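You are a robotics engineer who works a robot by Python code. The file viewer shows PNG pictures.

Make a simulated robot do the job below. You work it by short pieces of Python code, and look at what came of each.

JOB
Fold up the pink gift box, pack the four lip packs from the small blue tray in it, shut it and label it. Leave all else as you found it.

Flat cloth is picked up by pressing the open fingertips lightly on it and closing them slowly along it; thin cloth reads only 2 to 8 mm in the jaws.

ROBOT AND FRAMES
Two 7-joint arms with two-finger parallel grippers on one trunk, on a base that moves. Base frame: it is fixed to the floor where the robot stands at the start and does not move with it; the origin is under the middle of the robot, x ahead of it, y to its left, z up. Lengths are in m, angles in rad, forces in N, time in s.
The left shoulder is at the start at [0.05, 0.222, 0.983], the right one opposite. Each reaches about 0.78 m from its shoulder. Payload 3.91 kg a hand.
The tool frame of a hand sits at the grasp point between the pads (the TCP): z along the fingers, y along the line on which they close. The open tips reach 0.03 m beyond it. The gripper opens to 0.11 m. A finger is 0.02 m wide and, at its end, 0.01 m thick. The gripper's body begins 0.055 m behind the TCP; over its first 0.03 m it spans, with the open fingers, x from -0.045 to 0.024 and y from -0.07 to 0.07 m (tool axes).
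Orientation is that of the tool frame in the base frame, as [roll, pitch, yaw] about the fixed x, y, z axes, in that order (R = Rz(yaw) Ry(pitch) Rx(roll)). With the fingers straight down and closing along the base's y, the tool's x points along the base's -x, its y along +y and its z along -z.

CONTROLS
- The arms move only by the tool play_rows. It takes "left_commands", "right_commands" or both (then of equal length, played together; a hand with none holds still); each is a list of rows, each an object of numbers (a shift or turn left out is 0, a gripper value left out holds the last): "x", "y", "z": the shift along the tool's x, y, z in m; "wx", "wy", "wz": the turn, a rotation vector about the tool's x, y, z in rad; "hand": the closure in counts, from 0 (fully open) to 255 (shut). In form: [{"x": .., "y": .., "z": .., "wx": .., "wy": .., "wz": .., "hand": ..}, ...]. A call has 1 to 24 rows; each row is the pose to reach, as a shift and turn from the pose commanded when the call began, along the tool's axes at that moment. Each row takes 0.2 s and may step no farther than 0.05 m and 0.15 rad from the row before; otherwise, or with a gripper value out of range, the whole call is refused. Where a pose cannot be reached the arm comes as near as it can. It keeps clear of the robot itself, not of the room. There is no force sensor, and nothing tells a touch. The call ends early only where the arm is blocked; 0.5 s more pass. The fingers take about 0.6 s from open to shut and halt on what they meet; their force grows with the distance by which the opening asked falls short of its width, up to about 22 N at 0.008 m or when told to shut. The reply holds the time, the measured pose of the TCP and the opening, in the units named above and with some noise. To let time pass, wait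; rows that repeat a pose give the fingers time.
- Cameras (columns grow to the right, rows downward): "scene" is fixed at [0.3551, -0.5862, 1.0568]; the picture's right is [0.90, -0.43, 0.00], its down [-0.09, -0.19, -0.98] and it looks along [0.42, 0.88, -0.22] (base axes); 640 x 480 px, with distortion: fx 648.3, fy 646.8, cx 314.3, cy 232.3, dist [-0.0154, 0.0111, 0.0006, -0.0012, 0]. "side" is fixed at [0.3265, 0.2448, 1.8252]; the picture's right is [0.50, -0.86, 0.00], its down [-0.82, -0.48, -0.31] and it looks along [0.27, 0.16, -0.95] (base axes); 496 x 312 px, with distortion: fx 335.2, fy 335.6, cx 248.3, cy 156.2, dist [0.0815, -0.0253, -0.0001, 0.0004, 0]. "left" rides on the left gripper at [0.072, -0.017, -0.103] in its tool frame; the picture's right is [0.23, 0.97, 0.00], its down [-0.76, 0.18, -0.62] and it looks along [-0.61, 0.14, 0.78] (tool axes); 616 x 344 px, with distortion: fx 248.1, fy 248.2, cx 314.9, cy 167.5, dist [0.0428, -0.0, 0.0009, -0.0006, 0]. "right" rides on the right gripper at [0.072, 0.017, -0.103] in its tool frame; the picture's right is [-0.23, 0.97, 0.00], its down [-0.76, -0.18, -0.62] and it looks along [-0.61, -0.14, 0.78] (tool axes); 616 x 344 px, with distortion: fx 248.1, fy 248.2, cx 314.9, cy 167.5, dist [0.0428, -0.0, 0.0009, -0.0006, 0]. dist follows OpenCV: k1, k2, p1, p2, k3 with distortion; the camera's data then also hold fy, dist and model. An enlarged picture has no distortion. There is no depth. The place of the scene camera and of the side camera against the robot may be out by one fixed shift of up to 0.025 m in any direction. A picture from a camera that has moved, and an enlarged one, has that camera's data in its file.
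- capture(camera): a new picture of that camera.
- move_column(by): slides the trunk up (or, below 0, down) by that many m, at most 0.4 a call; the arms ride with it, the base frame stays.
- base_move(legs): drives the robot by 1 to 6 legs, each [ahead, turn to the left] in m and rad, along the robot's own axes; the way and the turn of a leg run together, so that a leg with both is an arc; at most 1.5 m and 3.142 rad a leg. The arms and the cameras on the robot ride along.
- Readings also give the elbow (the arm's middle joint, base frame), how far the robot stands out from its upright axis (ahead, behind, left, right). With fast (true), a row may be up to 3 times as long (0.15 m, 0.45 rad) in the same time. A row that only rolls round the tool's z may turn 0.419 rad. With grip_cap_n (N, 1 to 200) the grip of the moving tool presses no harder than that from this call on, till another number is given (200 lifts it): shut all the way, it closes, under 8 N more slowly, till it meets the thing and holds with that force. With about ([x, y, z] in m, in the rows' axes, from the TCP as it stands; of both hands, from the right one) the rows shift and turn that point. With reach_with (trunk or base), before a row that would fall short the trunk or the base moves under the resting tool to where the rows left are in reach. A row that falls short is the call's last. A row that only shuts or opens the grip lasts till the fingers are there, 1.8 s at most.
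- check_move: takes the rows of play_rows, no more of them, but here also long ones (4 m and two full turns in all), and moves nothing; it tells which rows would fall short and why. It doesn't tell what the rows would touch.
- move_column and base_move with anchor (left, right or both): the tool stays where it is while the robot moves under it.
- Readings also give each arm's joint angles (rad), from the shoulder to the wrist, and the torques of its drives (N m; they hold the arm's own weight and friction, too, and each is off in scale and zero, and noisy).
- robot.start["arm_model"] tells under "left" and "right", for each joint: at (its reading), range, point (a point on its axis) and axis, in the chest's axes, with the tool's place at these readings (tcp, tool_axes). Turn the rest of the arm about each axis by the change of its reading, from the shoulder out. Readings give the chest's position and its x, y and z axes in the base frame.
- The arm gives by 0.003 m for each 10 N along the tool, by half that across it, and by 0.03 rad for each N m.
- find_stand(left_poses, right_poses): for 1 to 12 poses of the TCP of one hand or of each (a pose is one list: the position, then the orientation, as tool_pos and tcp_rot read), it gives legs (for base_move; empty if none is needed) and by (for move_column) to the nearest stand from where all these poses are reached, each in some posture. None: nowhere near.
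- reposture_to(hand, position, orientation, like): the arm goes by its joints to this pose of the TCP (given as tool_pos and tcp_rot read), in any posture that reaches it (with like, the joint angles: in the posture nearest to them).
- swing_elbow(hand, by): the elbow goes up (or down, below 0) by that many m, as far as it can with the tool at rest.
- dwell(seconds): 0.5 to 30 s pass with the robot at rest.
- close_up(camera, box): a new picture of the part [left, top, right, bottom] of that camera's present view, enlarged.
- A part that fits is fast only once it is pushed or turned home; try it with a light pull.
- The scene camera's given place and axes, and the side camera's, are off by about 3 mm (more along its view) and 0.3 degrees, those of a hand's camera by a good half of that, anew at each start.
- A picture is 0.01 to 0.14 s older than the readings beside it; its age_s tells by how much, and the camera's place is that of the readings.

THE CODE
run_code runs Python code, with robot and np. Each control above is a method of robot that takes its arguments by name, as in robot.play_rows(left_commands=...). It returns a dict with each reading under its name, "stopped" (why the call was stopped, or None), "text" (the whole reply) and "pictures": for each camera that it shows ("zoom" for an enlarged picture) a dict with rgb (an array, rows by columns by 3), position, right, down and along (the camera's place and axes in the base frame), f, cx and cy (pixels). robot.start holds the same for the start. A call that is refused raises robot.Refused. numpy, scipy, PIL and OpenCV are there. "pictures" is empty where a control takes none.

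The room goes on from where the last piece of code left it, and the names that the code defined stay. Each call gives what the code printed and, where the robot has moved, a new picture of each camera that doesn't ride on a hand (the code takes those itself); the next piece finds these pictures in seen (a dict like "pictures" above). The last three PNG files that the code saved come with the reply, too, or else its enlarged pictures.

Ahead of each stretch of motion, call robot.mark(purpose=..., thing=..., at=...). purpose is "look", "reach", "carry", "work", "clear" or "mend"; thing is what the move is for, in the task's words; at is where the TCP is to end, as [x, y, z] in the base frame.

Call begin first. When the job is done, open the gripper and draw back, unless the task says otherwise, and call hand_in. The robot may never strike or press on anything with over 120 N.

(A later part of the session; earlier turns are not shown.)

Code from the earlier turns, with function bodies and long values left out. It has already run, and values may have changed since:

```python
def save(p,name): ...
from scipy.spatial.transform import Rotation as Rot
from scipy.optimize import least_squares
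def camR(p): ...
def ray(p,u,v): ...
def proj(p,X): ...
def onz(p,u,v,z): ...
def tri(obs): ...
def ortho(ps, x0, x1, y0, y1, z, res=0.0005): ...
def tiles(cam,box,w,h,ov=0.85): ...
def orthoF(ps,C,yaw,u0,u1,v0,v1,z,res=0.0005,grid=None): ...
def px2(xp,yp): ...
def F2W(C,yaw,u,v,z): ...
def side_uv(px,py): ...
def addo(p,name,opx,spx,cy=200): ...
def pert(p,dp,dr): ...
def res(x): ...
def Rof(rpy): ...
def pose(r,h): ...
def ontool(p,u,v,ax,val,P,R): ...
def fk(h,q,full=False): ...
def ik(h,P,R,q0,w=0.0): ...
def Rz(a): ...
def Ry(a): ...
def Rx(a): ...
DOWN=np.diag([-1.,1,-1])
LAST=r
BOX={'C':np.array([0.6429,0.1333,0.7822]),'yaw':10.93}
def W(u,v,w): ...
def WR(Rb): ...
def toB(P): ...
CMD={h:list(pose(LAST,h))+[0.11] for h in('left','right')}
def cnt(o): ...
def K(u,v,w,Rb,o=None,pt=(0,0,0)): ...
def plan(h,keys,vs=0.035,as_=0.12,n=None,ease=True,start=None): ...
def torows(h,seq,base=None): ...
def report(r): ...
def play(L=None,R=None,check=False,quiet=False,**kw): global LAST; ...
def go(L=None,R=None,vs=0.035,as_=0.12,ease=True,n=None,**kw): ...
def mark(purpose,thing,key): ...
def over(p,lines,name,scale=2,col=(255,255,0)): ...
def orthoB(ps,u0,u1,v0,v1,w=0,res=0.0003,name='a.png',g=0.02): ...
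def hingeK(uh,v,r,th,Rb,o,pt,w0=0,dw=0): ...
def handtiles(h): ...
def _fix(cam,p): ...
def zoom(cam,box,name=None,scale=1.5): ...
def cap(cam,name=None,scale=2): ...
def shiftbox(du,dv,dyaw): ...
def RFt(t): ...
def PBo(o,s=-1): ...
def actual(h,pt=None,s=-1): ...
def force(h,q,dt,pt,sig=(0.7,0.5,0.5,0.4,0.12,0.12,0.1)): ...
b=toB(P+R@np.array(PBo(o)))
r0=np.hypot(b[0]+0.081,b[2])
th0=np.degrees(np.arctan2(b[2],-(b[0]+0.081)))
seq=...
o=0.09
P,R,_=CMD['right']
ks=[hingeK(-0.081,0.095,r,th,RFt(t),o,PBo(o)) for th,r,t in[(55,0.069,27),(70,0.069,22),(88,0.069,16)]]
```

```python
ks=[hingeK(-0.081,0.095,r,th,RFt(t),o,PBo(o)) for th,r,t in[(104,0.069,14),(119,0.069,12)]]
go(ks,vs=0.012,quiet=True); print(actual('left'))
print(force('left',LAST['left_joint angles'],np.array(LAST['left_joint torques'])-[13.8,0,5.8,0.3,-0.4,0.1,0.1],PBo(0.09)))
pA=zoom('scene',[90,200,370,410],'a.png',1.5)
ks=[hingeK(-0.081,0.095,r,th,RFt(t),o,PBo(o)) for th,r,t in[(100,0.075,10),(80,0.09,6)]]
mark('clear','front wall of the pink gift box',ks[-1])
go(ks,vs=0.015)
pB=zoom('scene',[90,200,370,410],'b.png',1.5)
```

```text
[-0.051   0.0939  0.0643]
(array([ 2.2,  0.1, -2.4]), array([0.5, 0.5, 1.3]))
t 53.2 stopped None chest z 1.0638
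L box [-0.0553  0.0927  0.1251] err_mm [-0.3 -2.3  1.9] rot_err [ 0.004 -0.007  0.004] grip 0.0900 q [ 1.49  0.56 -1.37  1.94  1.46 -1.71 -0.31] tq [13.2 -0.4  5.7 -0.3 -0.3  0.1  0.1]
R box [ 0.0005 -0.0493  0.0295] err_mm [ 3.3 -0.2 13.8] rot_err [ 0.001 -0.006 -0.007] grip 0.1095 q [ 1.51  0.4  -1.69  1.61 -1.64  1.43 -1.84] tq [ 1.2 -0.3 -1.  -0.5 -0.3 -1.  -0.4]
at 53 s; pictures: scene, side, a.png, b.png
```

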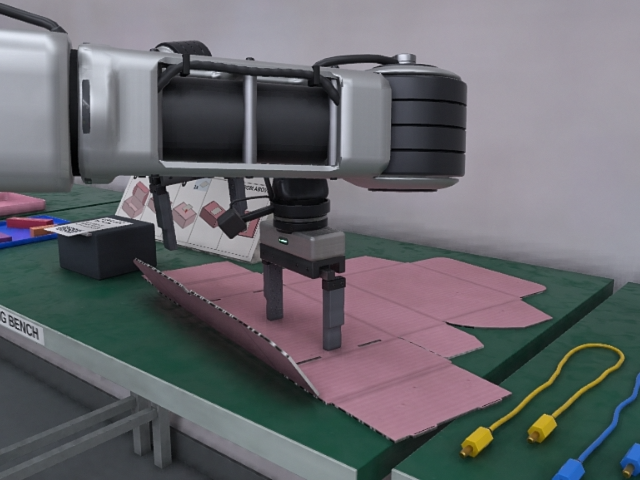

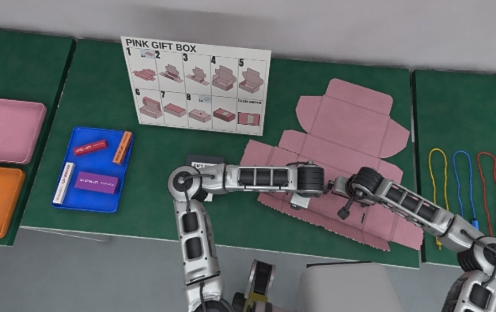

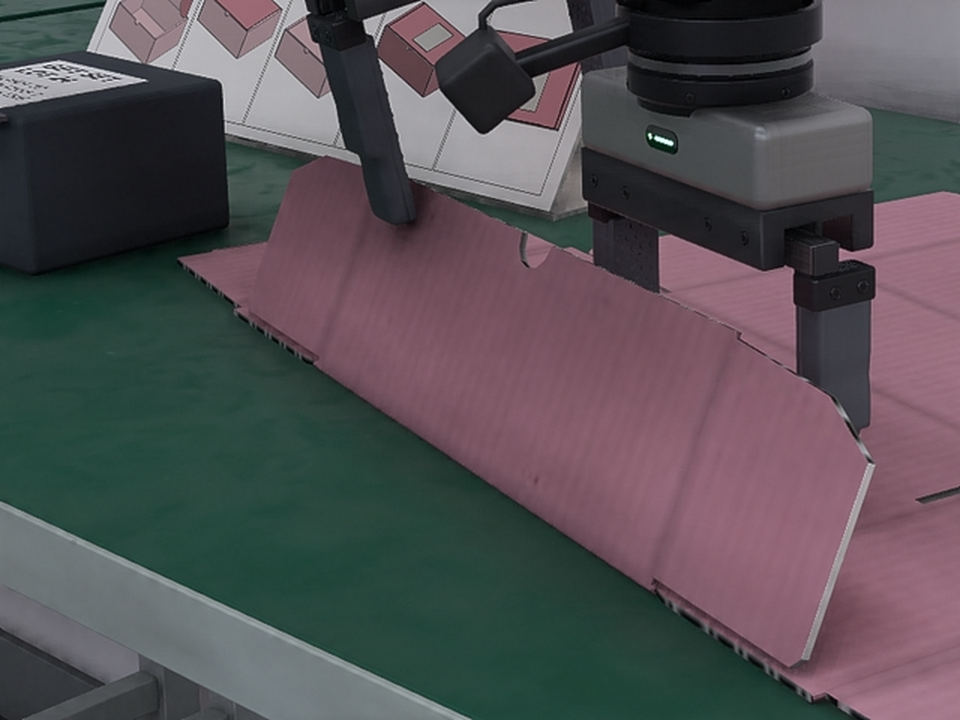

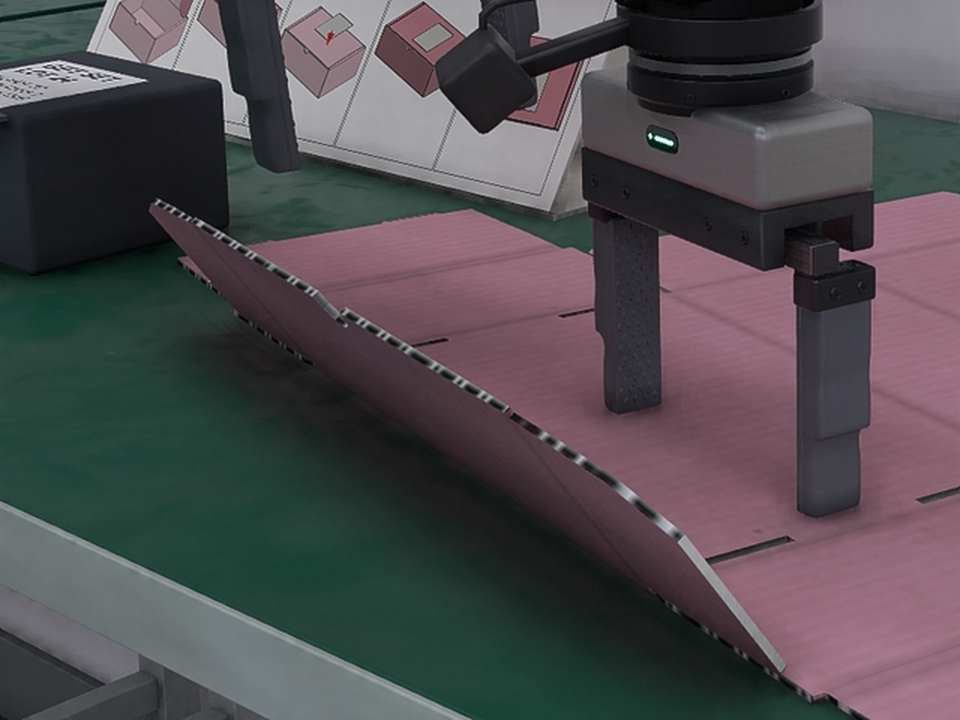

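```python
TH=0.0028
def mir(pts,s): return [(u,s*v) for u,v in pts]
PAN={'base':(None,None,None,[(-.0815,-.127),(-.0815,.127),(.0815,.127),(.0815,-.127)]),
 'F':('base',(-.0815,0),(0,1,0),[(-.0815,.125),(-.1635,.125),(-.1635,.011),(-.153,0),(-.1635,-.011),(-.1635,-.125),(-.0815,-.125)]),
 'B':('base',(.0815,0),(0,-1,0),[(.0815,.125),(.164,.125),(.164,-.125),(.0815,-.125)]),
 'lid':('B',(.164,0),(0,-1,0),[(.164,.117),(.324,.117),(.324,-.117),(.164,-.117)]),
 'tuck':('lid',(.324,0),(0,-1,0),[(.324,.1125),(.380,.1125),(.394,.106),(.4005,.092),(.4005,-.092),(.394,-.106),(.380,-.1125),(.324,-.1125)])}
for s,n in((1,'L'),(-1,'R')):
    ax=(s,0,0)
    PAN['eF'+n]=('F',(0,s*.125),ax,mir([(-.0845,.125),(-.0845,.198),(-.088,.202),(-.1465,.202),(-.159,.177),(-.162,.125)],s))
    PAN['eB'+n]=('B',(0,s*.125),ax,mir([(.0845,.125),(.0845,.198),(.088,.202),(.1465,.202),(.159,.177),(.162,.125)],s))
    PAN['o'+n]=('base',(0,s*.127),ax,mir([(-.083,.127),(-.083,.2115),(.083,.2115),(.083,.127)],s))
    PAN['s'+n]=('o'+n,(0,s*.2115),ax,mir([(-.0785,.2115),(-.0785,.2175),(.0785,.2175),(.0785,.2115)],s))
    PAN['i'+n]=('s'+n,(0,s*.2175),ax,mir([(-.0785,.2175),(-.076,.299),(-.058,.299),(-.057,.302),(-.029,.302),(-.028,.299),(.028,.299),(.029,.302),(.057,.302),(.058,.299),(.076,.299),(.0785,.2175)],s))
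    PAN['d'+n]=('lid',(0,s*.117),ax,mir([(.167,.117),(.172,.137),(.184,.154),(.205,.173),(.234,.191),(.291,.191),(.317,.117)],s))
ANG={k:0. for k in PAN}
def TP(n,ang=None):
    ang=ang or ANG
    par,h,ax,_=PAN[n]
    if par is None:
        T=np.eye(4); 
        if 'tilt' in ang: T=ang['tilt']
        return T
    p=np.array([h[0],h[1],-TH/2]); Rr=Rot.from_rotvec(np.array(ax)*np.radians(ang[n])).as_matrix()
    A=np.eye(4);A[:3,:3]=Rr;A[:3,3]=p-Rr@p
    return TP(par,ang)@A
def PB_(n,u,v,w=-TH/2,ang=None): return (TP(n,ang)@np.array([u,v,w,1]))[:3]
def PW(n,u,v,w=-TH/2,ang=None): return W(*PB_(n,u,v,w,ang))
def outline(ang=None,names=None):
    L=[[PW(n,u,v,ang=ang) for u,v in PAN[n][3]+PAN[n][3][:1]] for n in (names or PAN)]
    if names is None or 'base' in names:
        for su in(1,-1):
            for sv in(1,-1): L.append([W(su*u,sv*v,0) for u,v in[(.026,.1192),(.06,.1192),(.06,.1238),(.026,.1238),(.026,.1192)]])
    return L
def fitang(names,obs,pose_=False):
    "obs: (picture, scale, px, py, panel, u, v)"
    C,y=BOX['C'].copy(),BOX['yaw']
    def f(x):
        a=dict(ANG); a.update(zip(names,x))
        if pose_: BOX['C']=C+[x[-3]/1000,x[-2]/1000,0]; BOX['yaw']=y+x[-1]
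        return np.concatenate([proj(p,PW(n,u,v,ang=a))[0]-((np.array([px,py])+0.5)/sc-0.5) for p,sc,px,py,n,u,v in obs])
    s=least_squares(f,[ANG[n] for n in names]+([0,0,0] if pose_ else []),diff_step=None,x_scale=1); f(s.x)
    ANG.update(zip(names,s.x)); print(dict(zip(names+['dx','dy','dyaw'],s.x.round(1))),'res',s.fun.round(1))
fitang(['F'],[(pA,1.5,738,333,'F',-.1635,-.125)])
fitang(['F'],[(pB,1.5,343,311,'F',-.1635,-.125)])
over(pB,outline(),'a.png',2)
pt=zoom('side',[220,65,440,275]); over(pt,outline(),'b.png',2.5)
```

```text
{'F': np.float64(115.5)} res [-0.1  0.2]
{'F': np.float64(49.1)} res [93.  78.7]
at 53 s; pictures: a.png, b.png
```

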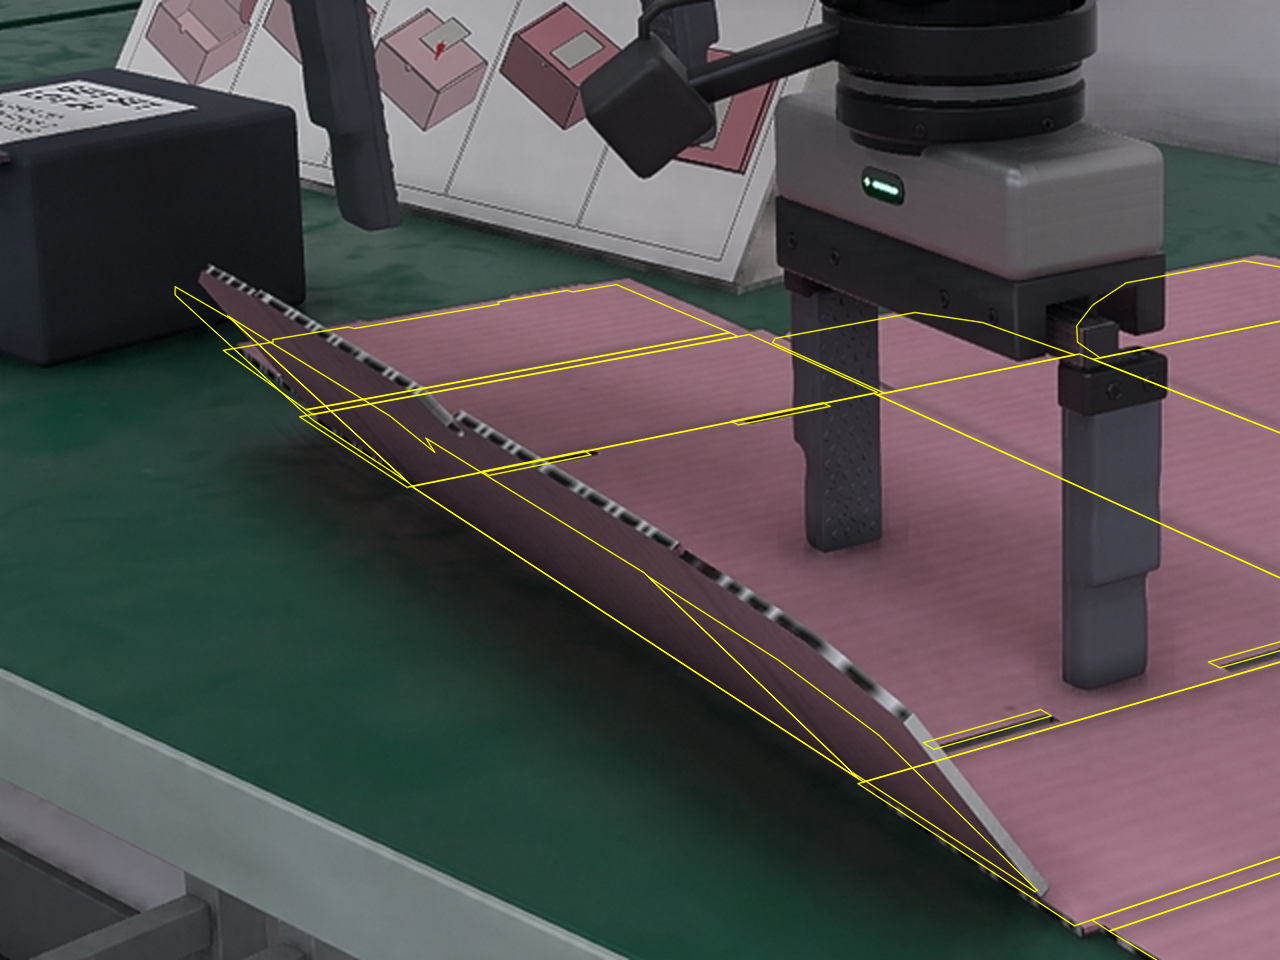

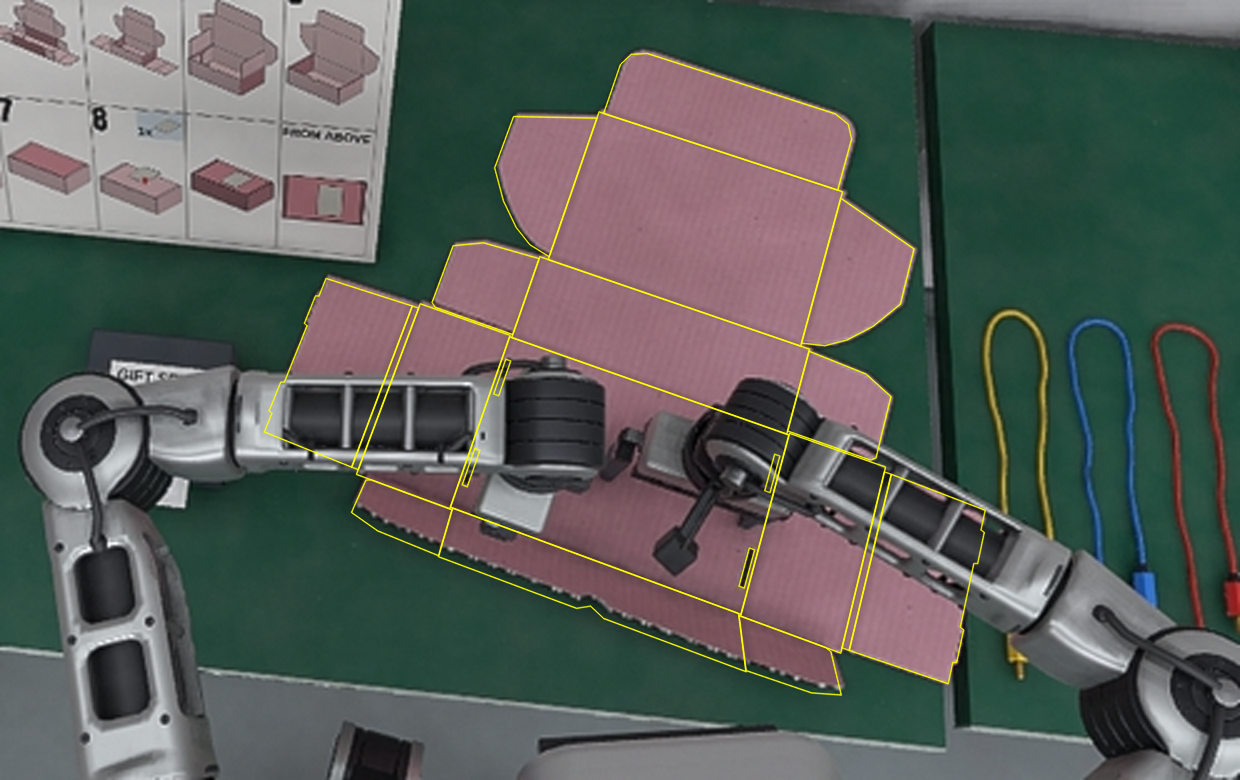

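```python
fitang(['F'],[(pB,1.5,511,412,'F',-.1635,-.125),(pB,1.5,681,539,'eFR',-.1465,-.202),(pB,1.5,153,204,'eFL',-.1465,.202),(pB,1.5,815,698,'oR',-.083,-.2115),(pB,1.5,178,260,'iL',-.076,.299),(pB,1.5,471,210,'iL',.076,.299),(pt,2.5,948,683,'iR',-.076,-.299),(pt,2.5,915,247,'dR',.291,-.191),(pt,2.5,514,115,'dL',.291,.191),(pt,2.5,328,276,'iL',.076,.299)],True)
print(BOX)
```

```text
{'F': np.float64(54.2), 'dx': np.float64(3.0), 'dy': np.float64(-2.2), 'dyaw': np.float64(-0.3)} res [-1.2 -1.   1.  -2.3 -0.8  4.1 -0.4 -1.6 -0.3  1.3  0.8  2.   1.1  0.   1.4  0.6  1.8 -0.3  1.  -0.4]
{'C': array([0.6506, 0.133 , 0.7825]), 'yaw': np.float64(9.217829339224654)}
at 53 s; pictures: none, as the robot has not moved
```

```python
o=0.09
TIP=(0,0,0.03)
P,R,_=CMD['right']; b=toB(P+R@np.array(TIP)); print(b)
kr=[K(b[0]+0.002,b[1],0.003,DOWN,None,TIP),K(0.015,-0.05,0.007,DOWN,None,TIP),K(0.028,-0.05,0.003,DOWN,None,TIP),K(0.029,-0.05,-0.012,DOWN,None,TIP)]
kl=[K(-0.138,0.095,0.085,RFt(18),o,PBo(o)),K(-0.143,0.095,0.068,RFt(23),o,PBo(o)),K(-0.131,0.095,0.050,RFt(24),o,PBo(o))]
mark('reach','front wall of the pink gift box',kl[-1])
go(kl,kr,vs=0.014)
ks=[hingeK(-0.0815,0.095,r,th,RFt(t),o,PBo(o)) for th,r,t in[(60,0.069,23),(80,0.069,18),(100,0.069,14),(120,0.069,12),(140,0.069,12),(158,0.069,12)]]
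mark('work','front wall of the pink gift box',ks[-1])
go(ks,vs=0.014); print(actual('left'))
pA=zoom('scene',[90,200,370,410],'a.png',1.5)
```

```text
[-0.0051 -0.0464 -0.0143]
t 55.3 stopped None chest z 1.0638
L box [-0.1024  0.0935  0.0956] err_mm [-0.3 -1.5 -0.1] rot_err [ 0.001 -0.003  0.001] grip 0.0900 q [ 1.44  0.65 -1.5   2.33  1.07 -1.63 -0.03] tq [11.2  0.6  5.3  0.5 -0.6  0.1  0.1]
R box [ 0.0293 -0.0517  0.0297] err_mm [ 0.3 -1.7 11.7] rot_err [ 0.002 -0.003 -0.   ] grip 0.1104 q [ 1.5   0.37 -1.68  1.46 -1.62  1.43 -1.94] tq [ 2.6  0.3 -0.  -1.9 -0.8 -1.2 -0.2]
t 58.4 stopped None chest z 1.0643
L box [0.0185 0.0937 0.0744] err_mm [-1.7 -1.3  9.9] rot_err [ 0.001  0.027 -0.004] grip 0.0912 q [ 1.42  0.47 -1.45  1.66  1.29 -1.55 -0.51] tq [ 8.8 -0.2  2.7 -1.6 -2.6  1.   0.1]
R box [ 0.0292 -0.0517  0.0297] err_mm [ 0.2 -1.7 11.7] rot_err [ 0.001 -0.007 -0.   ] grip 0.1104 q [ 1.5   0.37 -1.68  1.46 -1.63  1.43 -1.94] tq [ 3.4  0.6  0.5 -1.1 -0.5 -0.8 -0.1]
[-0.0209  0.0939  0.0366]
at 59 s; pictures: scene, side, a.png
```

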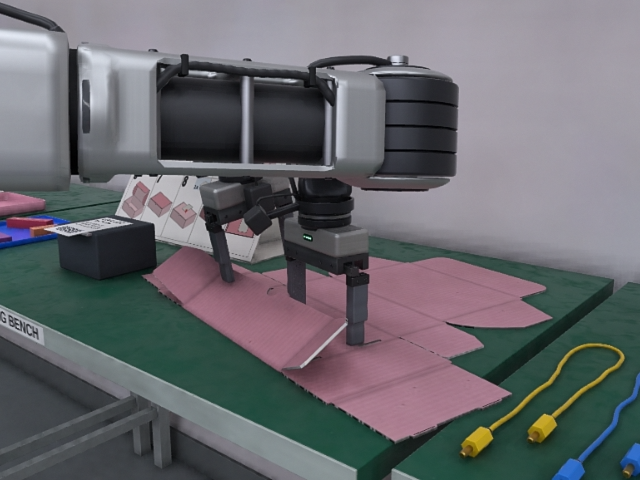

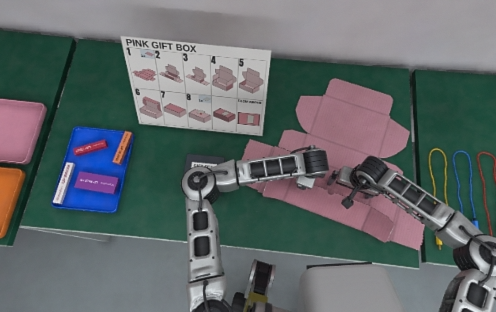

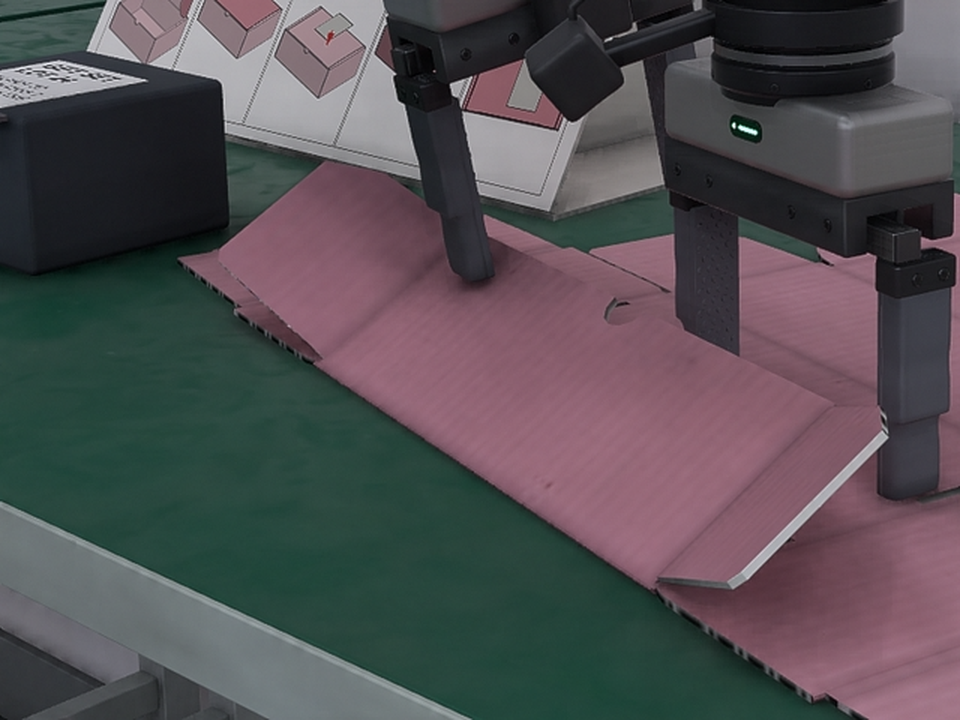

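```python
print(force('left',LAST['left_joint angles'],np.array(LAST['left_joint torques'])-[14.8,0,6.0,0.3,-0.4,0.1,0.1],PBo(0.09)))
fitang(['F','eFR','eFL'],[(pA,1.5,834,404,'F',-.1635,-.125),(pA,1.5,888,434,'eFR',-.1465,-.202),(pA,1.5,737,586,'eFR',-.088,-.202),(pA,1.5,218,254,'eFL',-.086,.2)])
ks=[hingeK(-0.0815,0.095,r,th,RFt(t),o,PBo(o)) for th,r,t in[(135,0.07,12),(110,0.072,11),(85,0.078,9),(72,0.092,6)]]
mark('clear','front wall of the pink gift box',ks[-1])
go(ks,vs=0.016)
pB=zoom('scene',[90,200,370,410],'b.png',1.5)
```

```text
(array([  9.7,  -0.1, -17.7]), array([0.5, 0.5, 1.2]))
{'F': np.float64(146.3), 'eFR': np.float64(-25.2), 'eFL': np.float64(-28.7)} res [-0.9 -2.1 -0.7 -0.8  6.  -4.  -1.7  1.1]
t 61.1 stopped None chest z 1.0645
L box [-0.0701  0.0944  0.1224] err_mm [-1.8 -0.6  0.4] rot_err [-0.002 -0.006  0.002] grip 0.0894 q [ 1.49  0.58 -1.38  1.98  1.46 -1.7  -0.28] tq [12.8  0.4  5.9 -0.3 -0.1  0.1  0.1]
R box [ 0.0294 -0.0517  0.0297] err_mm [ 0.4 -1.7 11.7] rot_err [ 0.001 -0.006  0.001] grip 0.1104 q [ 1.5   0.37 -1.68  1.46 -1.62  1.43 -1.94] tq [ 3.1  0.8  0.3 -2.  -0.8 -1.2 -0.1]
at 61 s; pictures: scene, side, b.png
```

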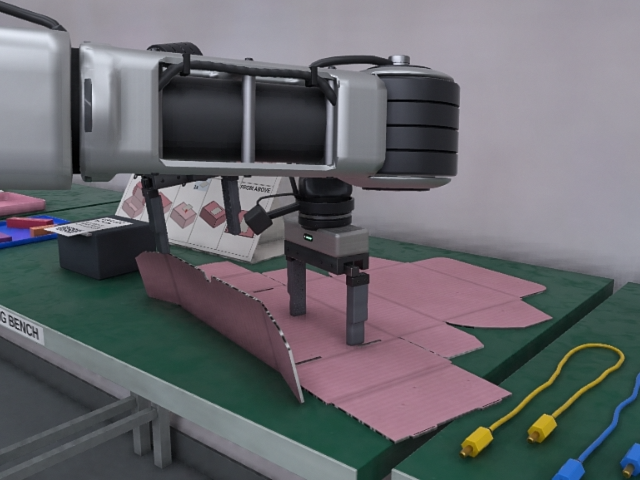

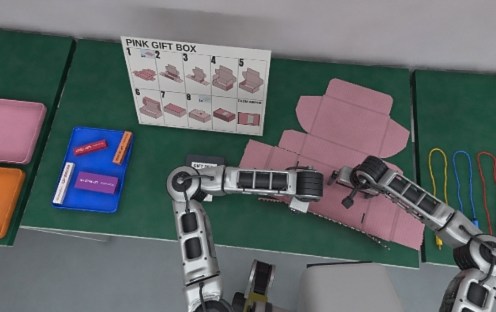

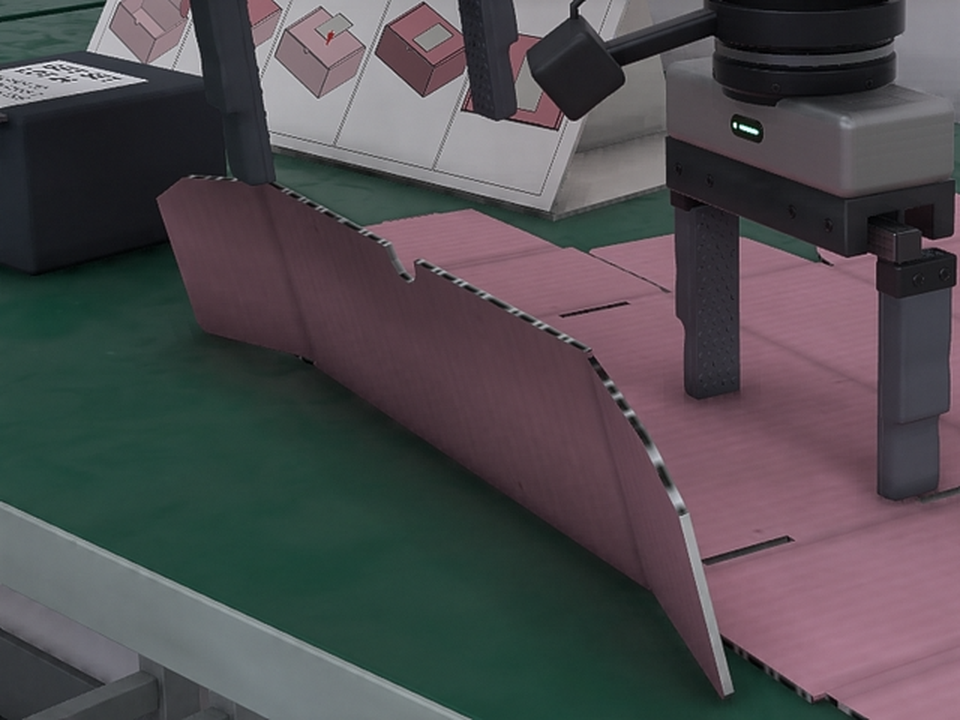

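```python
fitang(['F','eFR','eFL'],[(pB,1.5,590,352,'F',-.1635,-.125),(pB,1.5,417,262,'F',-.1635,-.011),(pB,1.5,686,515,'eFR',-.1465,-.202),(pB,1.5,728,694,'eFR',-.088,-.202),(pB,1.5,203,330,'eFL',-.086,.2),(pB,1.5,158,198,'eFL',-.1465,.202)])
print(PB_('eFR',-.0845,-.198),PB_('eFL',-.0845,.198))
zoom('scene',[260,350,340,410],'a.png',1.5)
p=cap('left'); over(p,outline(),'b.png',2)
p=cap('right'); over(p,outline(),'c.png',2)
```

```text
{'F': np.float64(75.3), 'eFR': np.float64(-15.2), 'eFL': np.float64(-15.4)} res [-0.1 -0.7  0.6 -0.5 -2.  -1.4  1.4 -0.1  0.8 -0.1 -0.3  0.9]
[-0.1008 -0.1954 -0.0034] [-0.1011  0.1954 -0.0034]
at 61 s; pictures: a.png, b.png, c.png
```

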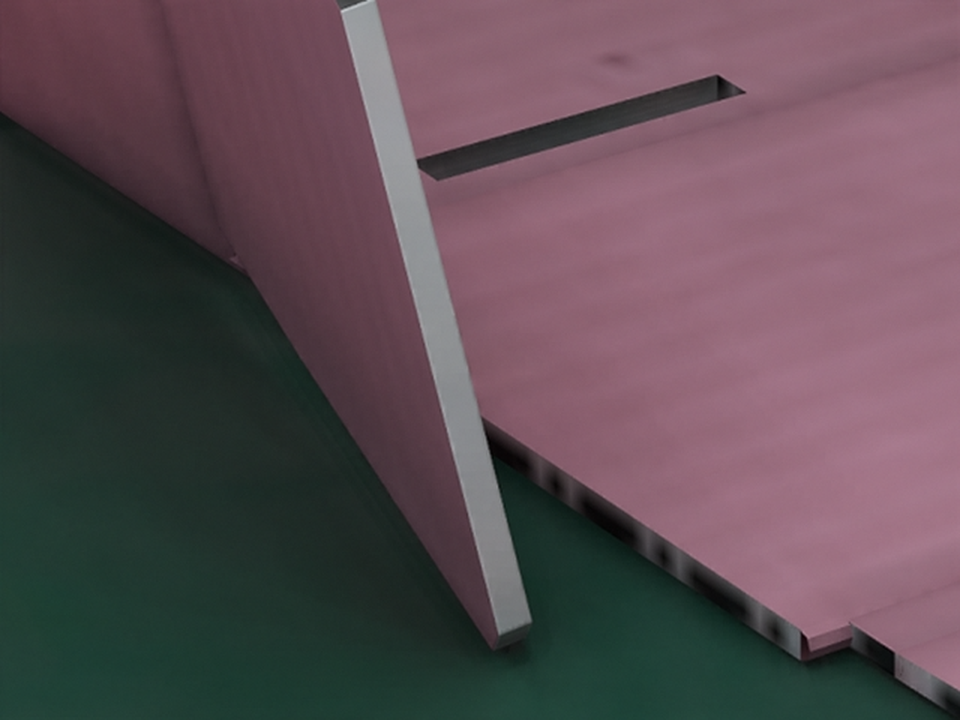

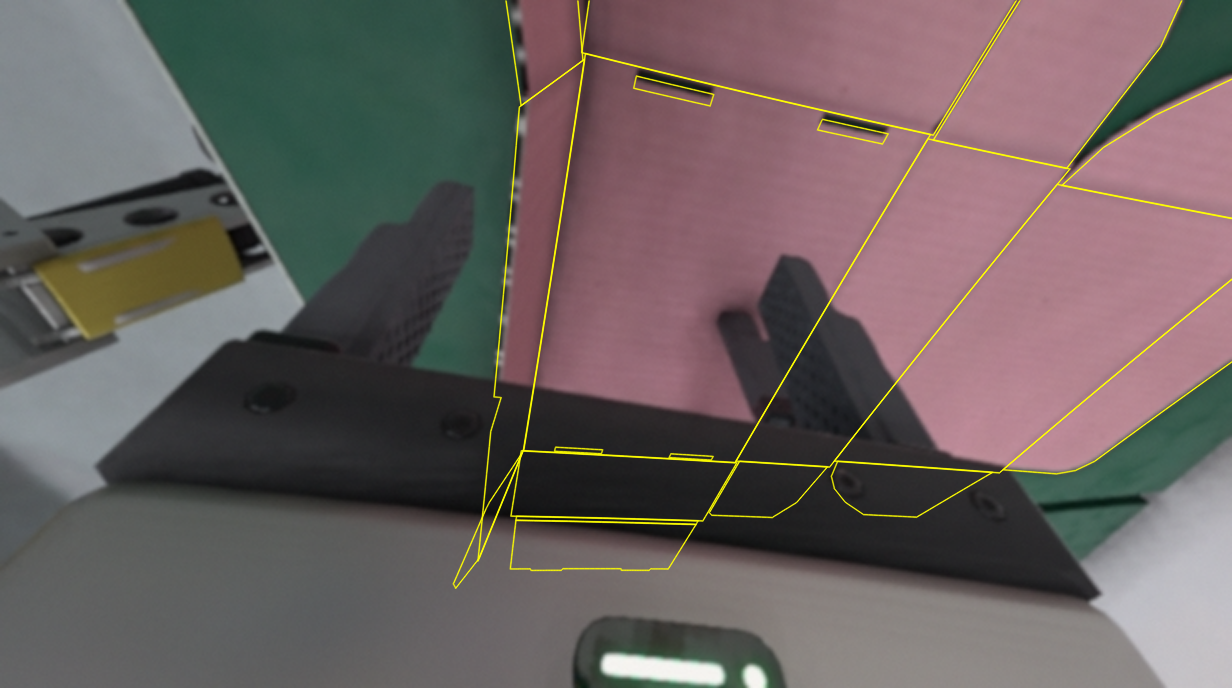

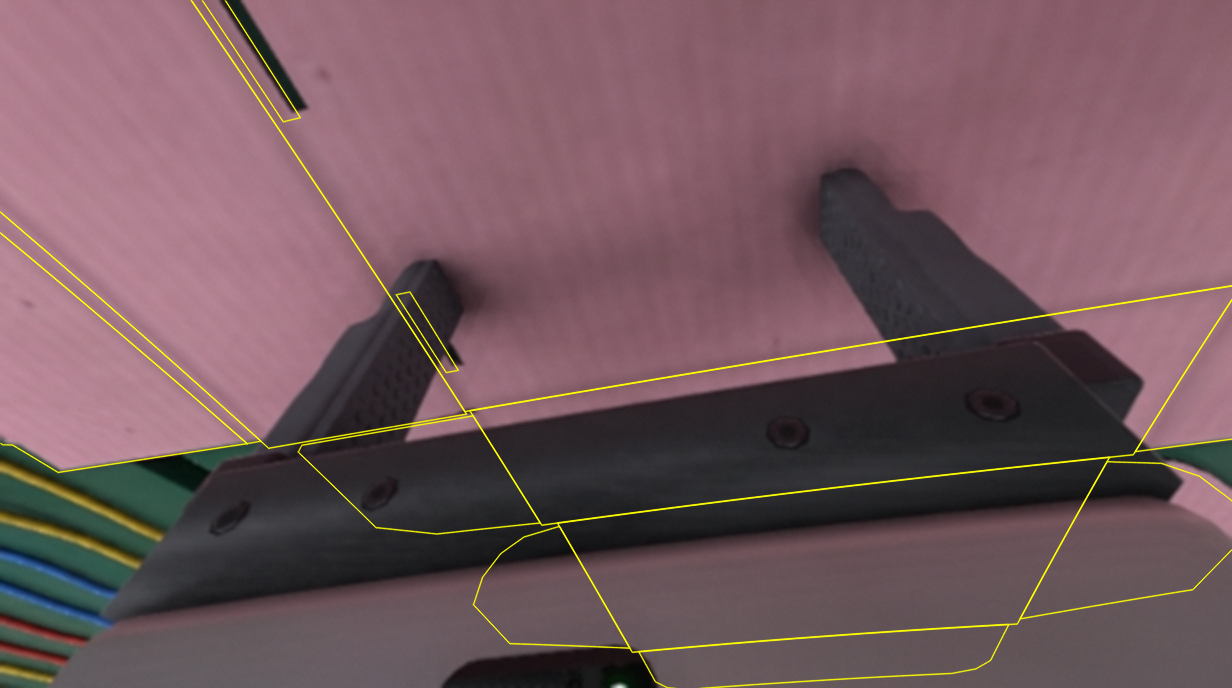

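```python
def earK(s,nA,v,h,o,t=10):
    c,sn=np.cos(np.radians(t)),np.sin(np.radians(t))
    Rb=Ry(-t)@Rz(-90*s)@DOWN
    return K(-0.0815+nA*c-h*sn,s*v,-0.0014+nA*sn+h*c,Rb,o,(0,s*o/2,0.03))
ks=[earK(1,-0.03,0.15,0.105,0.05),earK(1,-0.048,0.180,0.09,0.03),earK(1,-0.05,0.182,0.048,0.03)]
sweep=[(-0.01,0.181,0.042,0.03),(0.0265,0.170,0.04,0.05),(0.045,0.148,0.04,0.066),(0.05,0.12,0.04,0.063),(0.04,0.0935,0.04,0.048),(0.0225,0.077,0.04,0.027),(0.011,0.072,0.04,0.013)]
mark('reach','left front ear of the pink gift box',ks[-1])
go(ks,vs=0.025,check=True)
go(ks,vs=0.025,quiet=True)
ks=[earK(1,*a) for a in sweep]
mark('work','left front ear of the pink gift box',ks[-1])
go(ks,vs=0.017,grip_cap_n=9)
pA=zoom('scene',[90,200,370,410],'a.png',1.5); cap('left','b.png')
```

```text
check 9 rows: every row is in reach
t 67.1 stopped None chest z 1.0657
L box [-0.0895  0.0731  0.068 ] err_mm [-0.2  1.1 -0.3] rot_err [-0.    -0.004 -0.002] grip 0.0230 q [ 1.36  0.54 -1.46  2.09  1.24 -1.63 -0.16] tq [12.1 -0.8  5.3  0.5 -0.2  0.   0.1]
R box [ 0.0305 -0.05    0.0305] err_mm [ 1.5  0.  12.5] rot_err [ 0.001 -0.007 -0.001] grip 0.1097 q [ 1.5   0.37 -1.68  1.46 -1.63  1.43 -1.94] tq [ 2.8  0.6  0.6 -0.9 -0.5 -1.1 -0.2]
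at 68 s; pictures: scene, side, a.png, b.png
```

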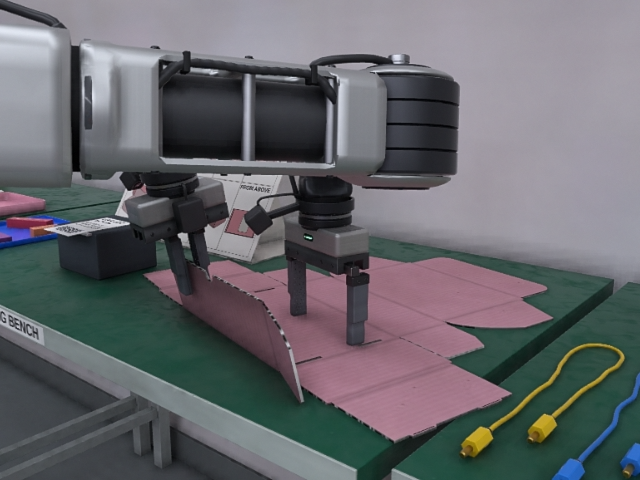

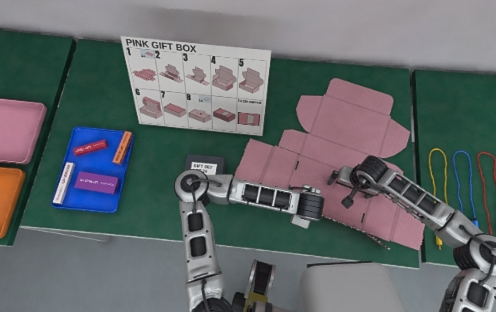

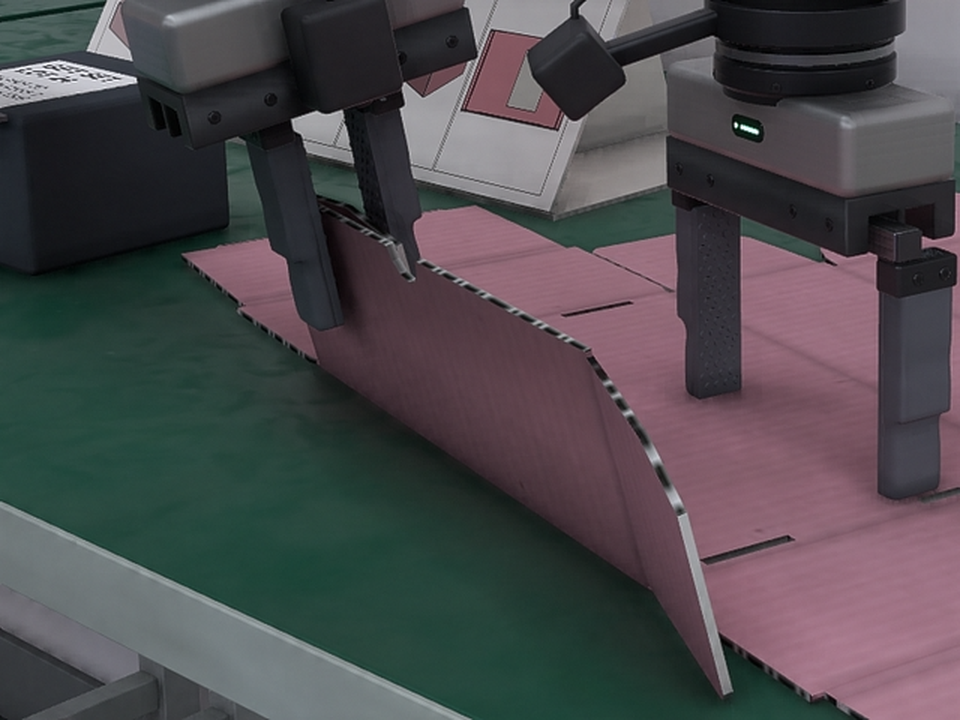

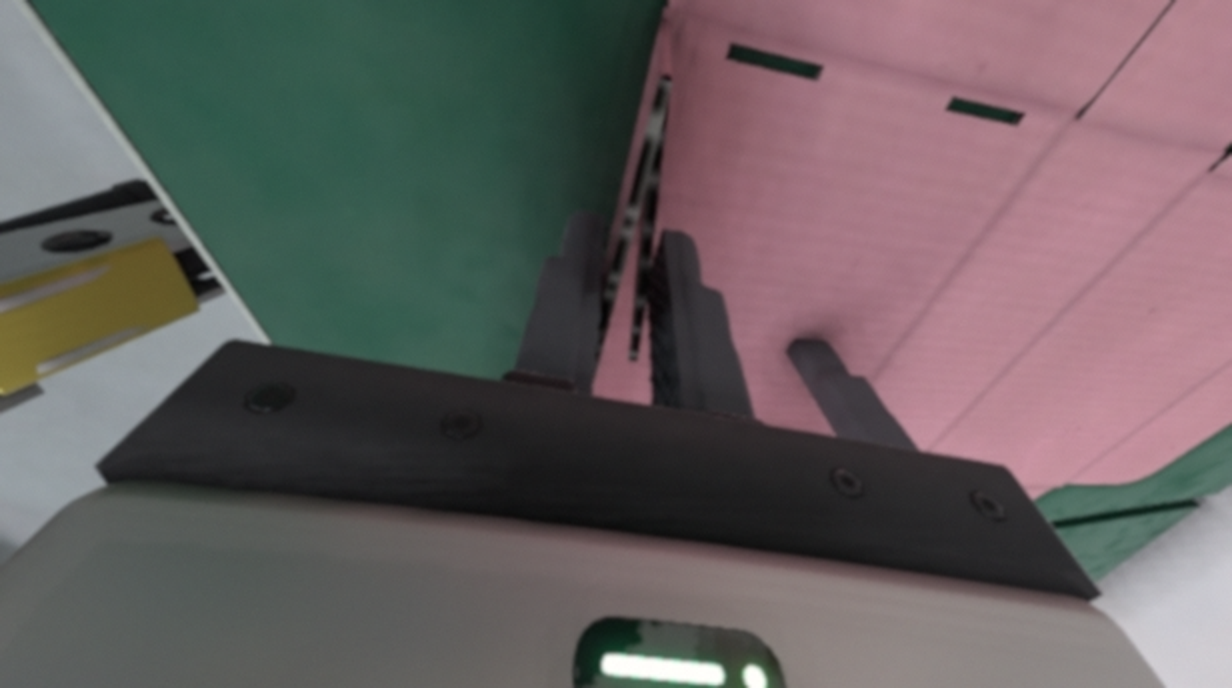

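```python
r=robot.dwell(seconds=5); LAST=r; report(r)
ks=[earK(1,0.03,0.08,0.045,0.04),earK(1,0.05,0.11,0.055,0.065),earK(1,0.05,0.145,0.075,0.07),earK(1,0.05,0.165,0.125,0.07)]
mark('clear','left front ear of the pink gift box',ks[-1])
go(ks,vs=0.022,grip_cap_n=200)
pB=zoom('scene',[90,200,370,410],'a.png',1.5); pC=cap('left','b.png')
```

```text
t 72.6 stopped None chest z 1.0657
L box [-0.0889  0.0732  0.0677] err_mm [ 0.3  1.2 -0.6] rot_err [-0.006 -0.007  0.   ] grip 0.0130 q [ 1.36  0.55 -1.46  2.09  1.24 -1.63 -0.16] tq [12.2 -0.1  5.2  0.8  0.2 -0.   0.1]
R box [ 0.0305 -0.05    0.0305] err_mm [ 1.5  0.  12.5] rot_err [ 0.001 -0.007 -0.001] grip 0.1097 q [ 1.5   0.37 -1.68  1.46 -1.63  1.43 -1.94] tq [ 2.6  0.2  0.3 -0.9 -0.6 -1.1 -0.2]
t 74.5 stopped None chest z 1.0635
L box [-0.0932  0.162   0.1534] err_mm [ 0.5 -3.  -0.4] rot_err [ 0.003 -0.005 -0.001] grip 0.0705 q [ 1.53  0.84 -1.3   2.17  1.51 -1.72 -0.37] tq [11.5 -0.4  5.4 -0.7 -0.3  0.   0.1]
R box [ 0.0306 -0.05    0.0305] err_mm [ 1.6 -0.  12.5] rot_err [ 0.001 -0.007 -0.001] grip 0.1097 q [ 1.5   0.37 -1.68  1.46 -1.62  1.44 -1.94] tq [ 3.   1.1  0.7 -0.7 -0.6 -1.2 -0.2]
at 75 s; pictures: scene, side, a.png, b.png
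```

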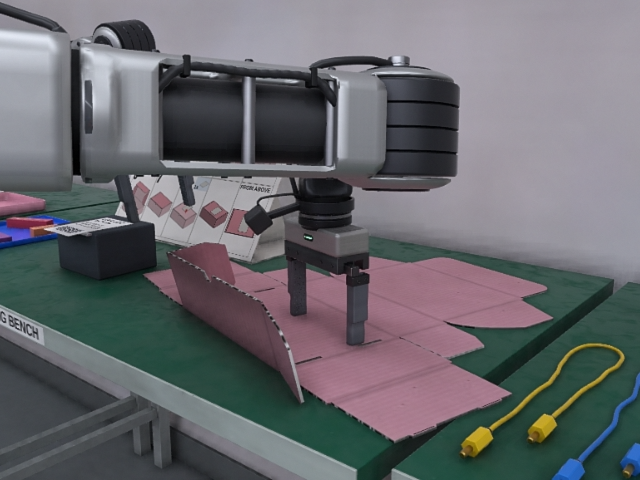

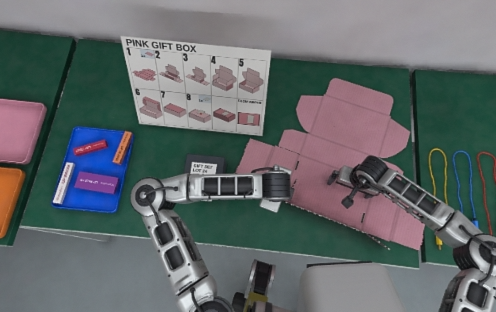

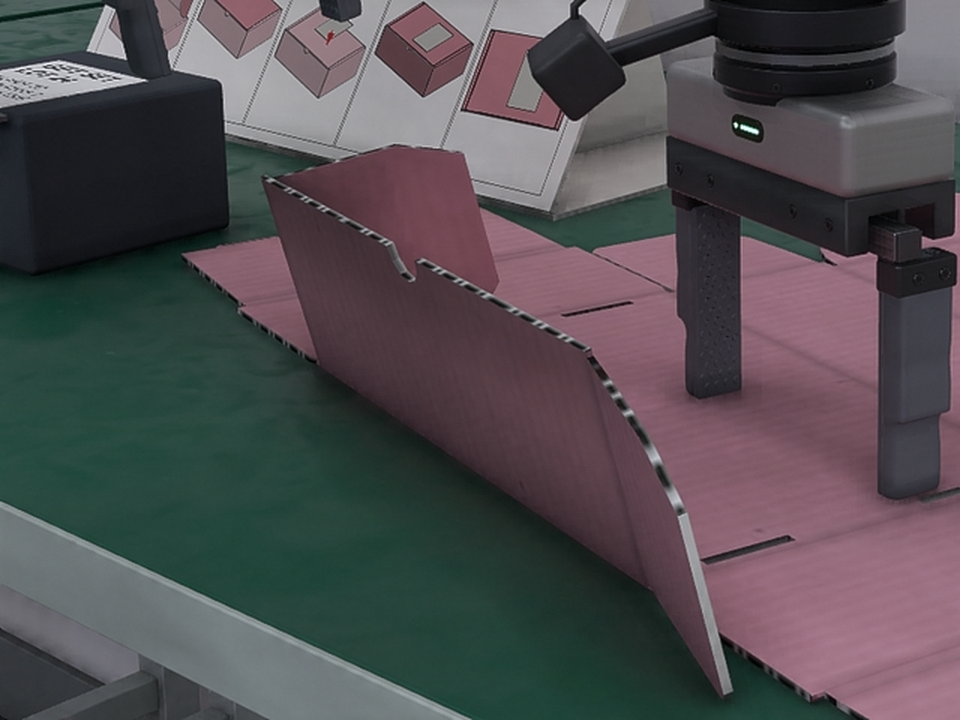

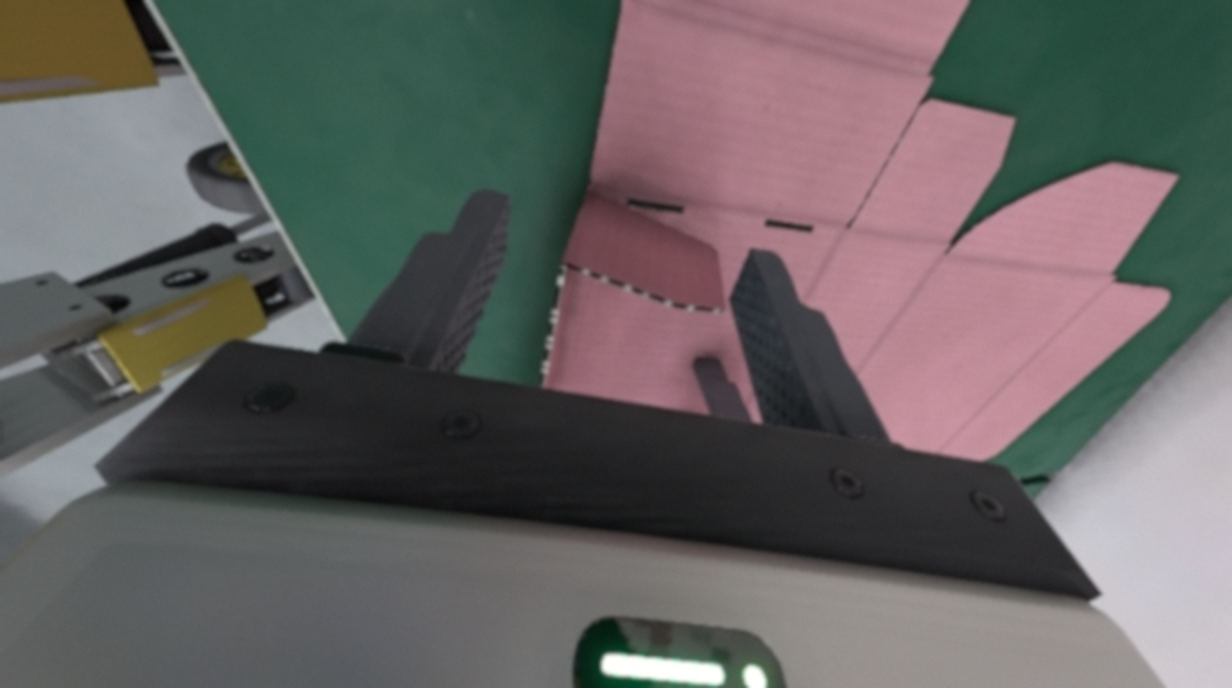

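```python
ANG['eFL']=90
fitang(['F','eFL'],[(pB,1.5,590,352,'F',-.1635,-.125),(pB,1.5,264,178,'F',-.1635,.125),(pB,1.5,463,153,'eFL',-.1465,.202),(pB,1.5,499,286,'eFL',-.088,.202),(pC,2,724,312,'eFL',-.1465,.202),(pC,2,716,249,'eFL',-.088,.202),(pC,2,562,266,'F',-.1635,.125),(pC,2,1015,119,'eBL',.1465,.202),(pC,2,934,75,'oL',.083,.2115),(pC,2,1178,176,'dL',.291,.191),(pC,2,850,226,'base',.083,.126),(pB,1.5,815,698,'oR',-.083,-.2115),(pB,1.5,181,256,'iL',-.076,.299)],True)
zl=handtiles('left'); orthoB(zl,-0.1,0.3,0.05,0.27,name='a.png')
```

```text
{'F': np.float64(75.7), 'eFL': np.float64(100.6), 'dx': np.float64(1.5), 'dy': np.float64(2.7), 'dyaw': np.float64(-0.2)} res [ 0.9 -3.4  0.7 -0.9 -0.5 -1.  -0.7 -3.  -0.3  0.7 -0.5  2.2  0.2  0.9 -1.4  0.1 -1.6  1.9 -0.9 -0.6 -1.9  1.  -1.6 -4.9  0.2  2.5]
at 75 s; pictures: a.png
```

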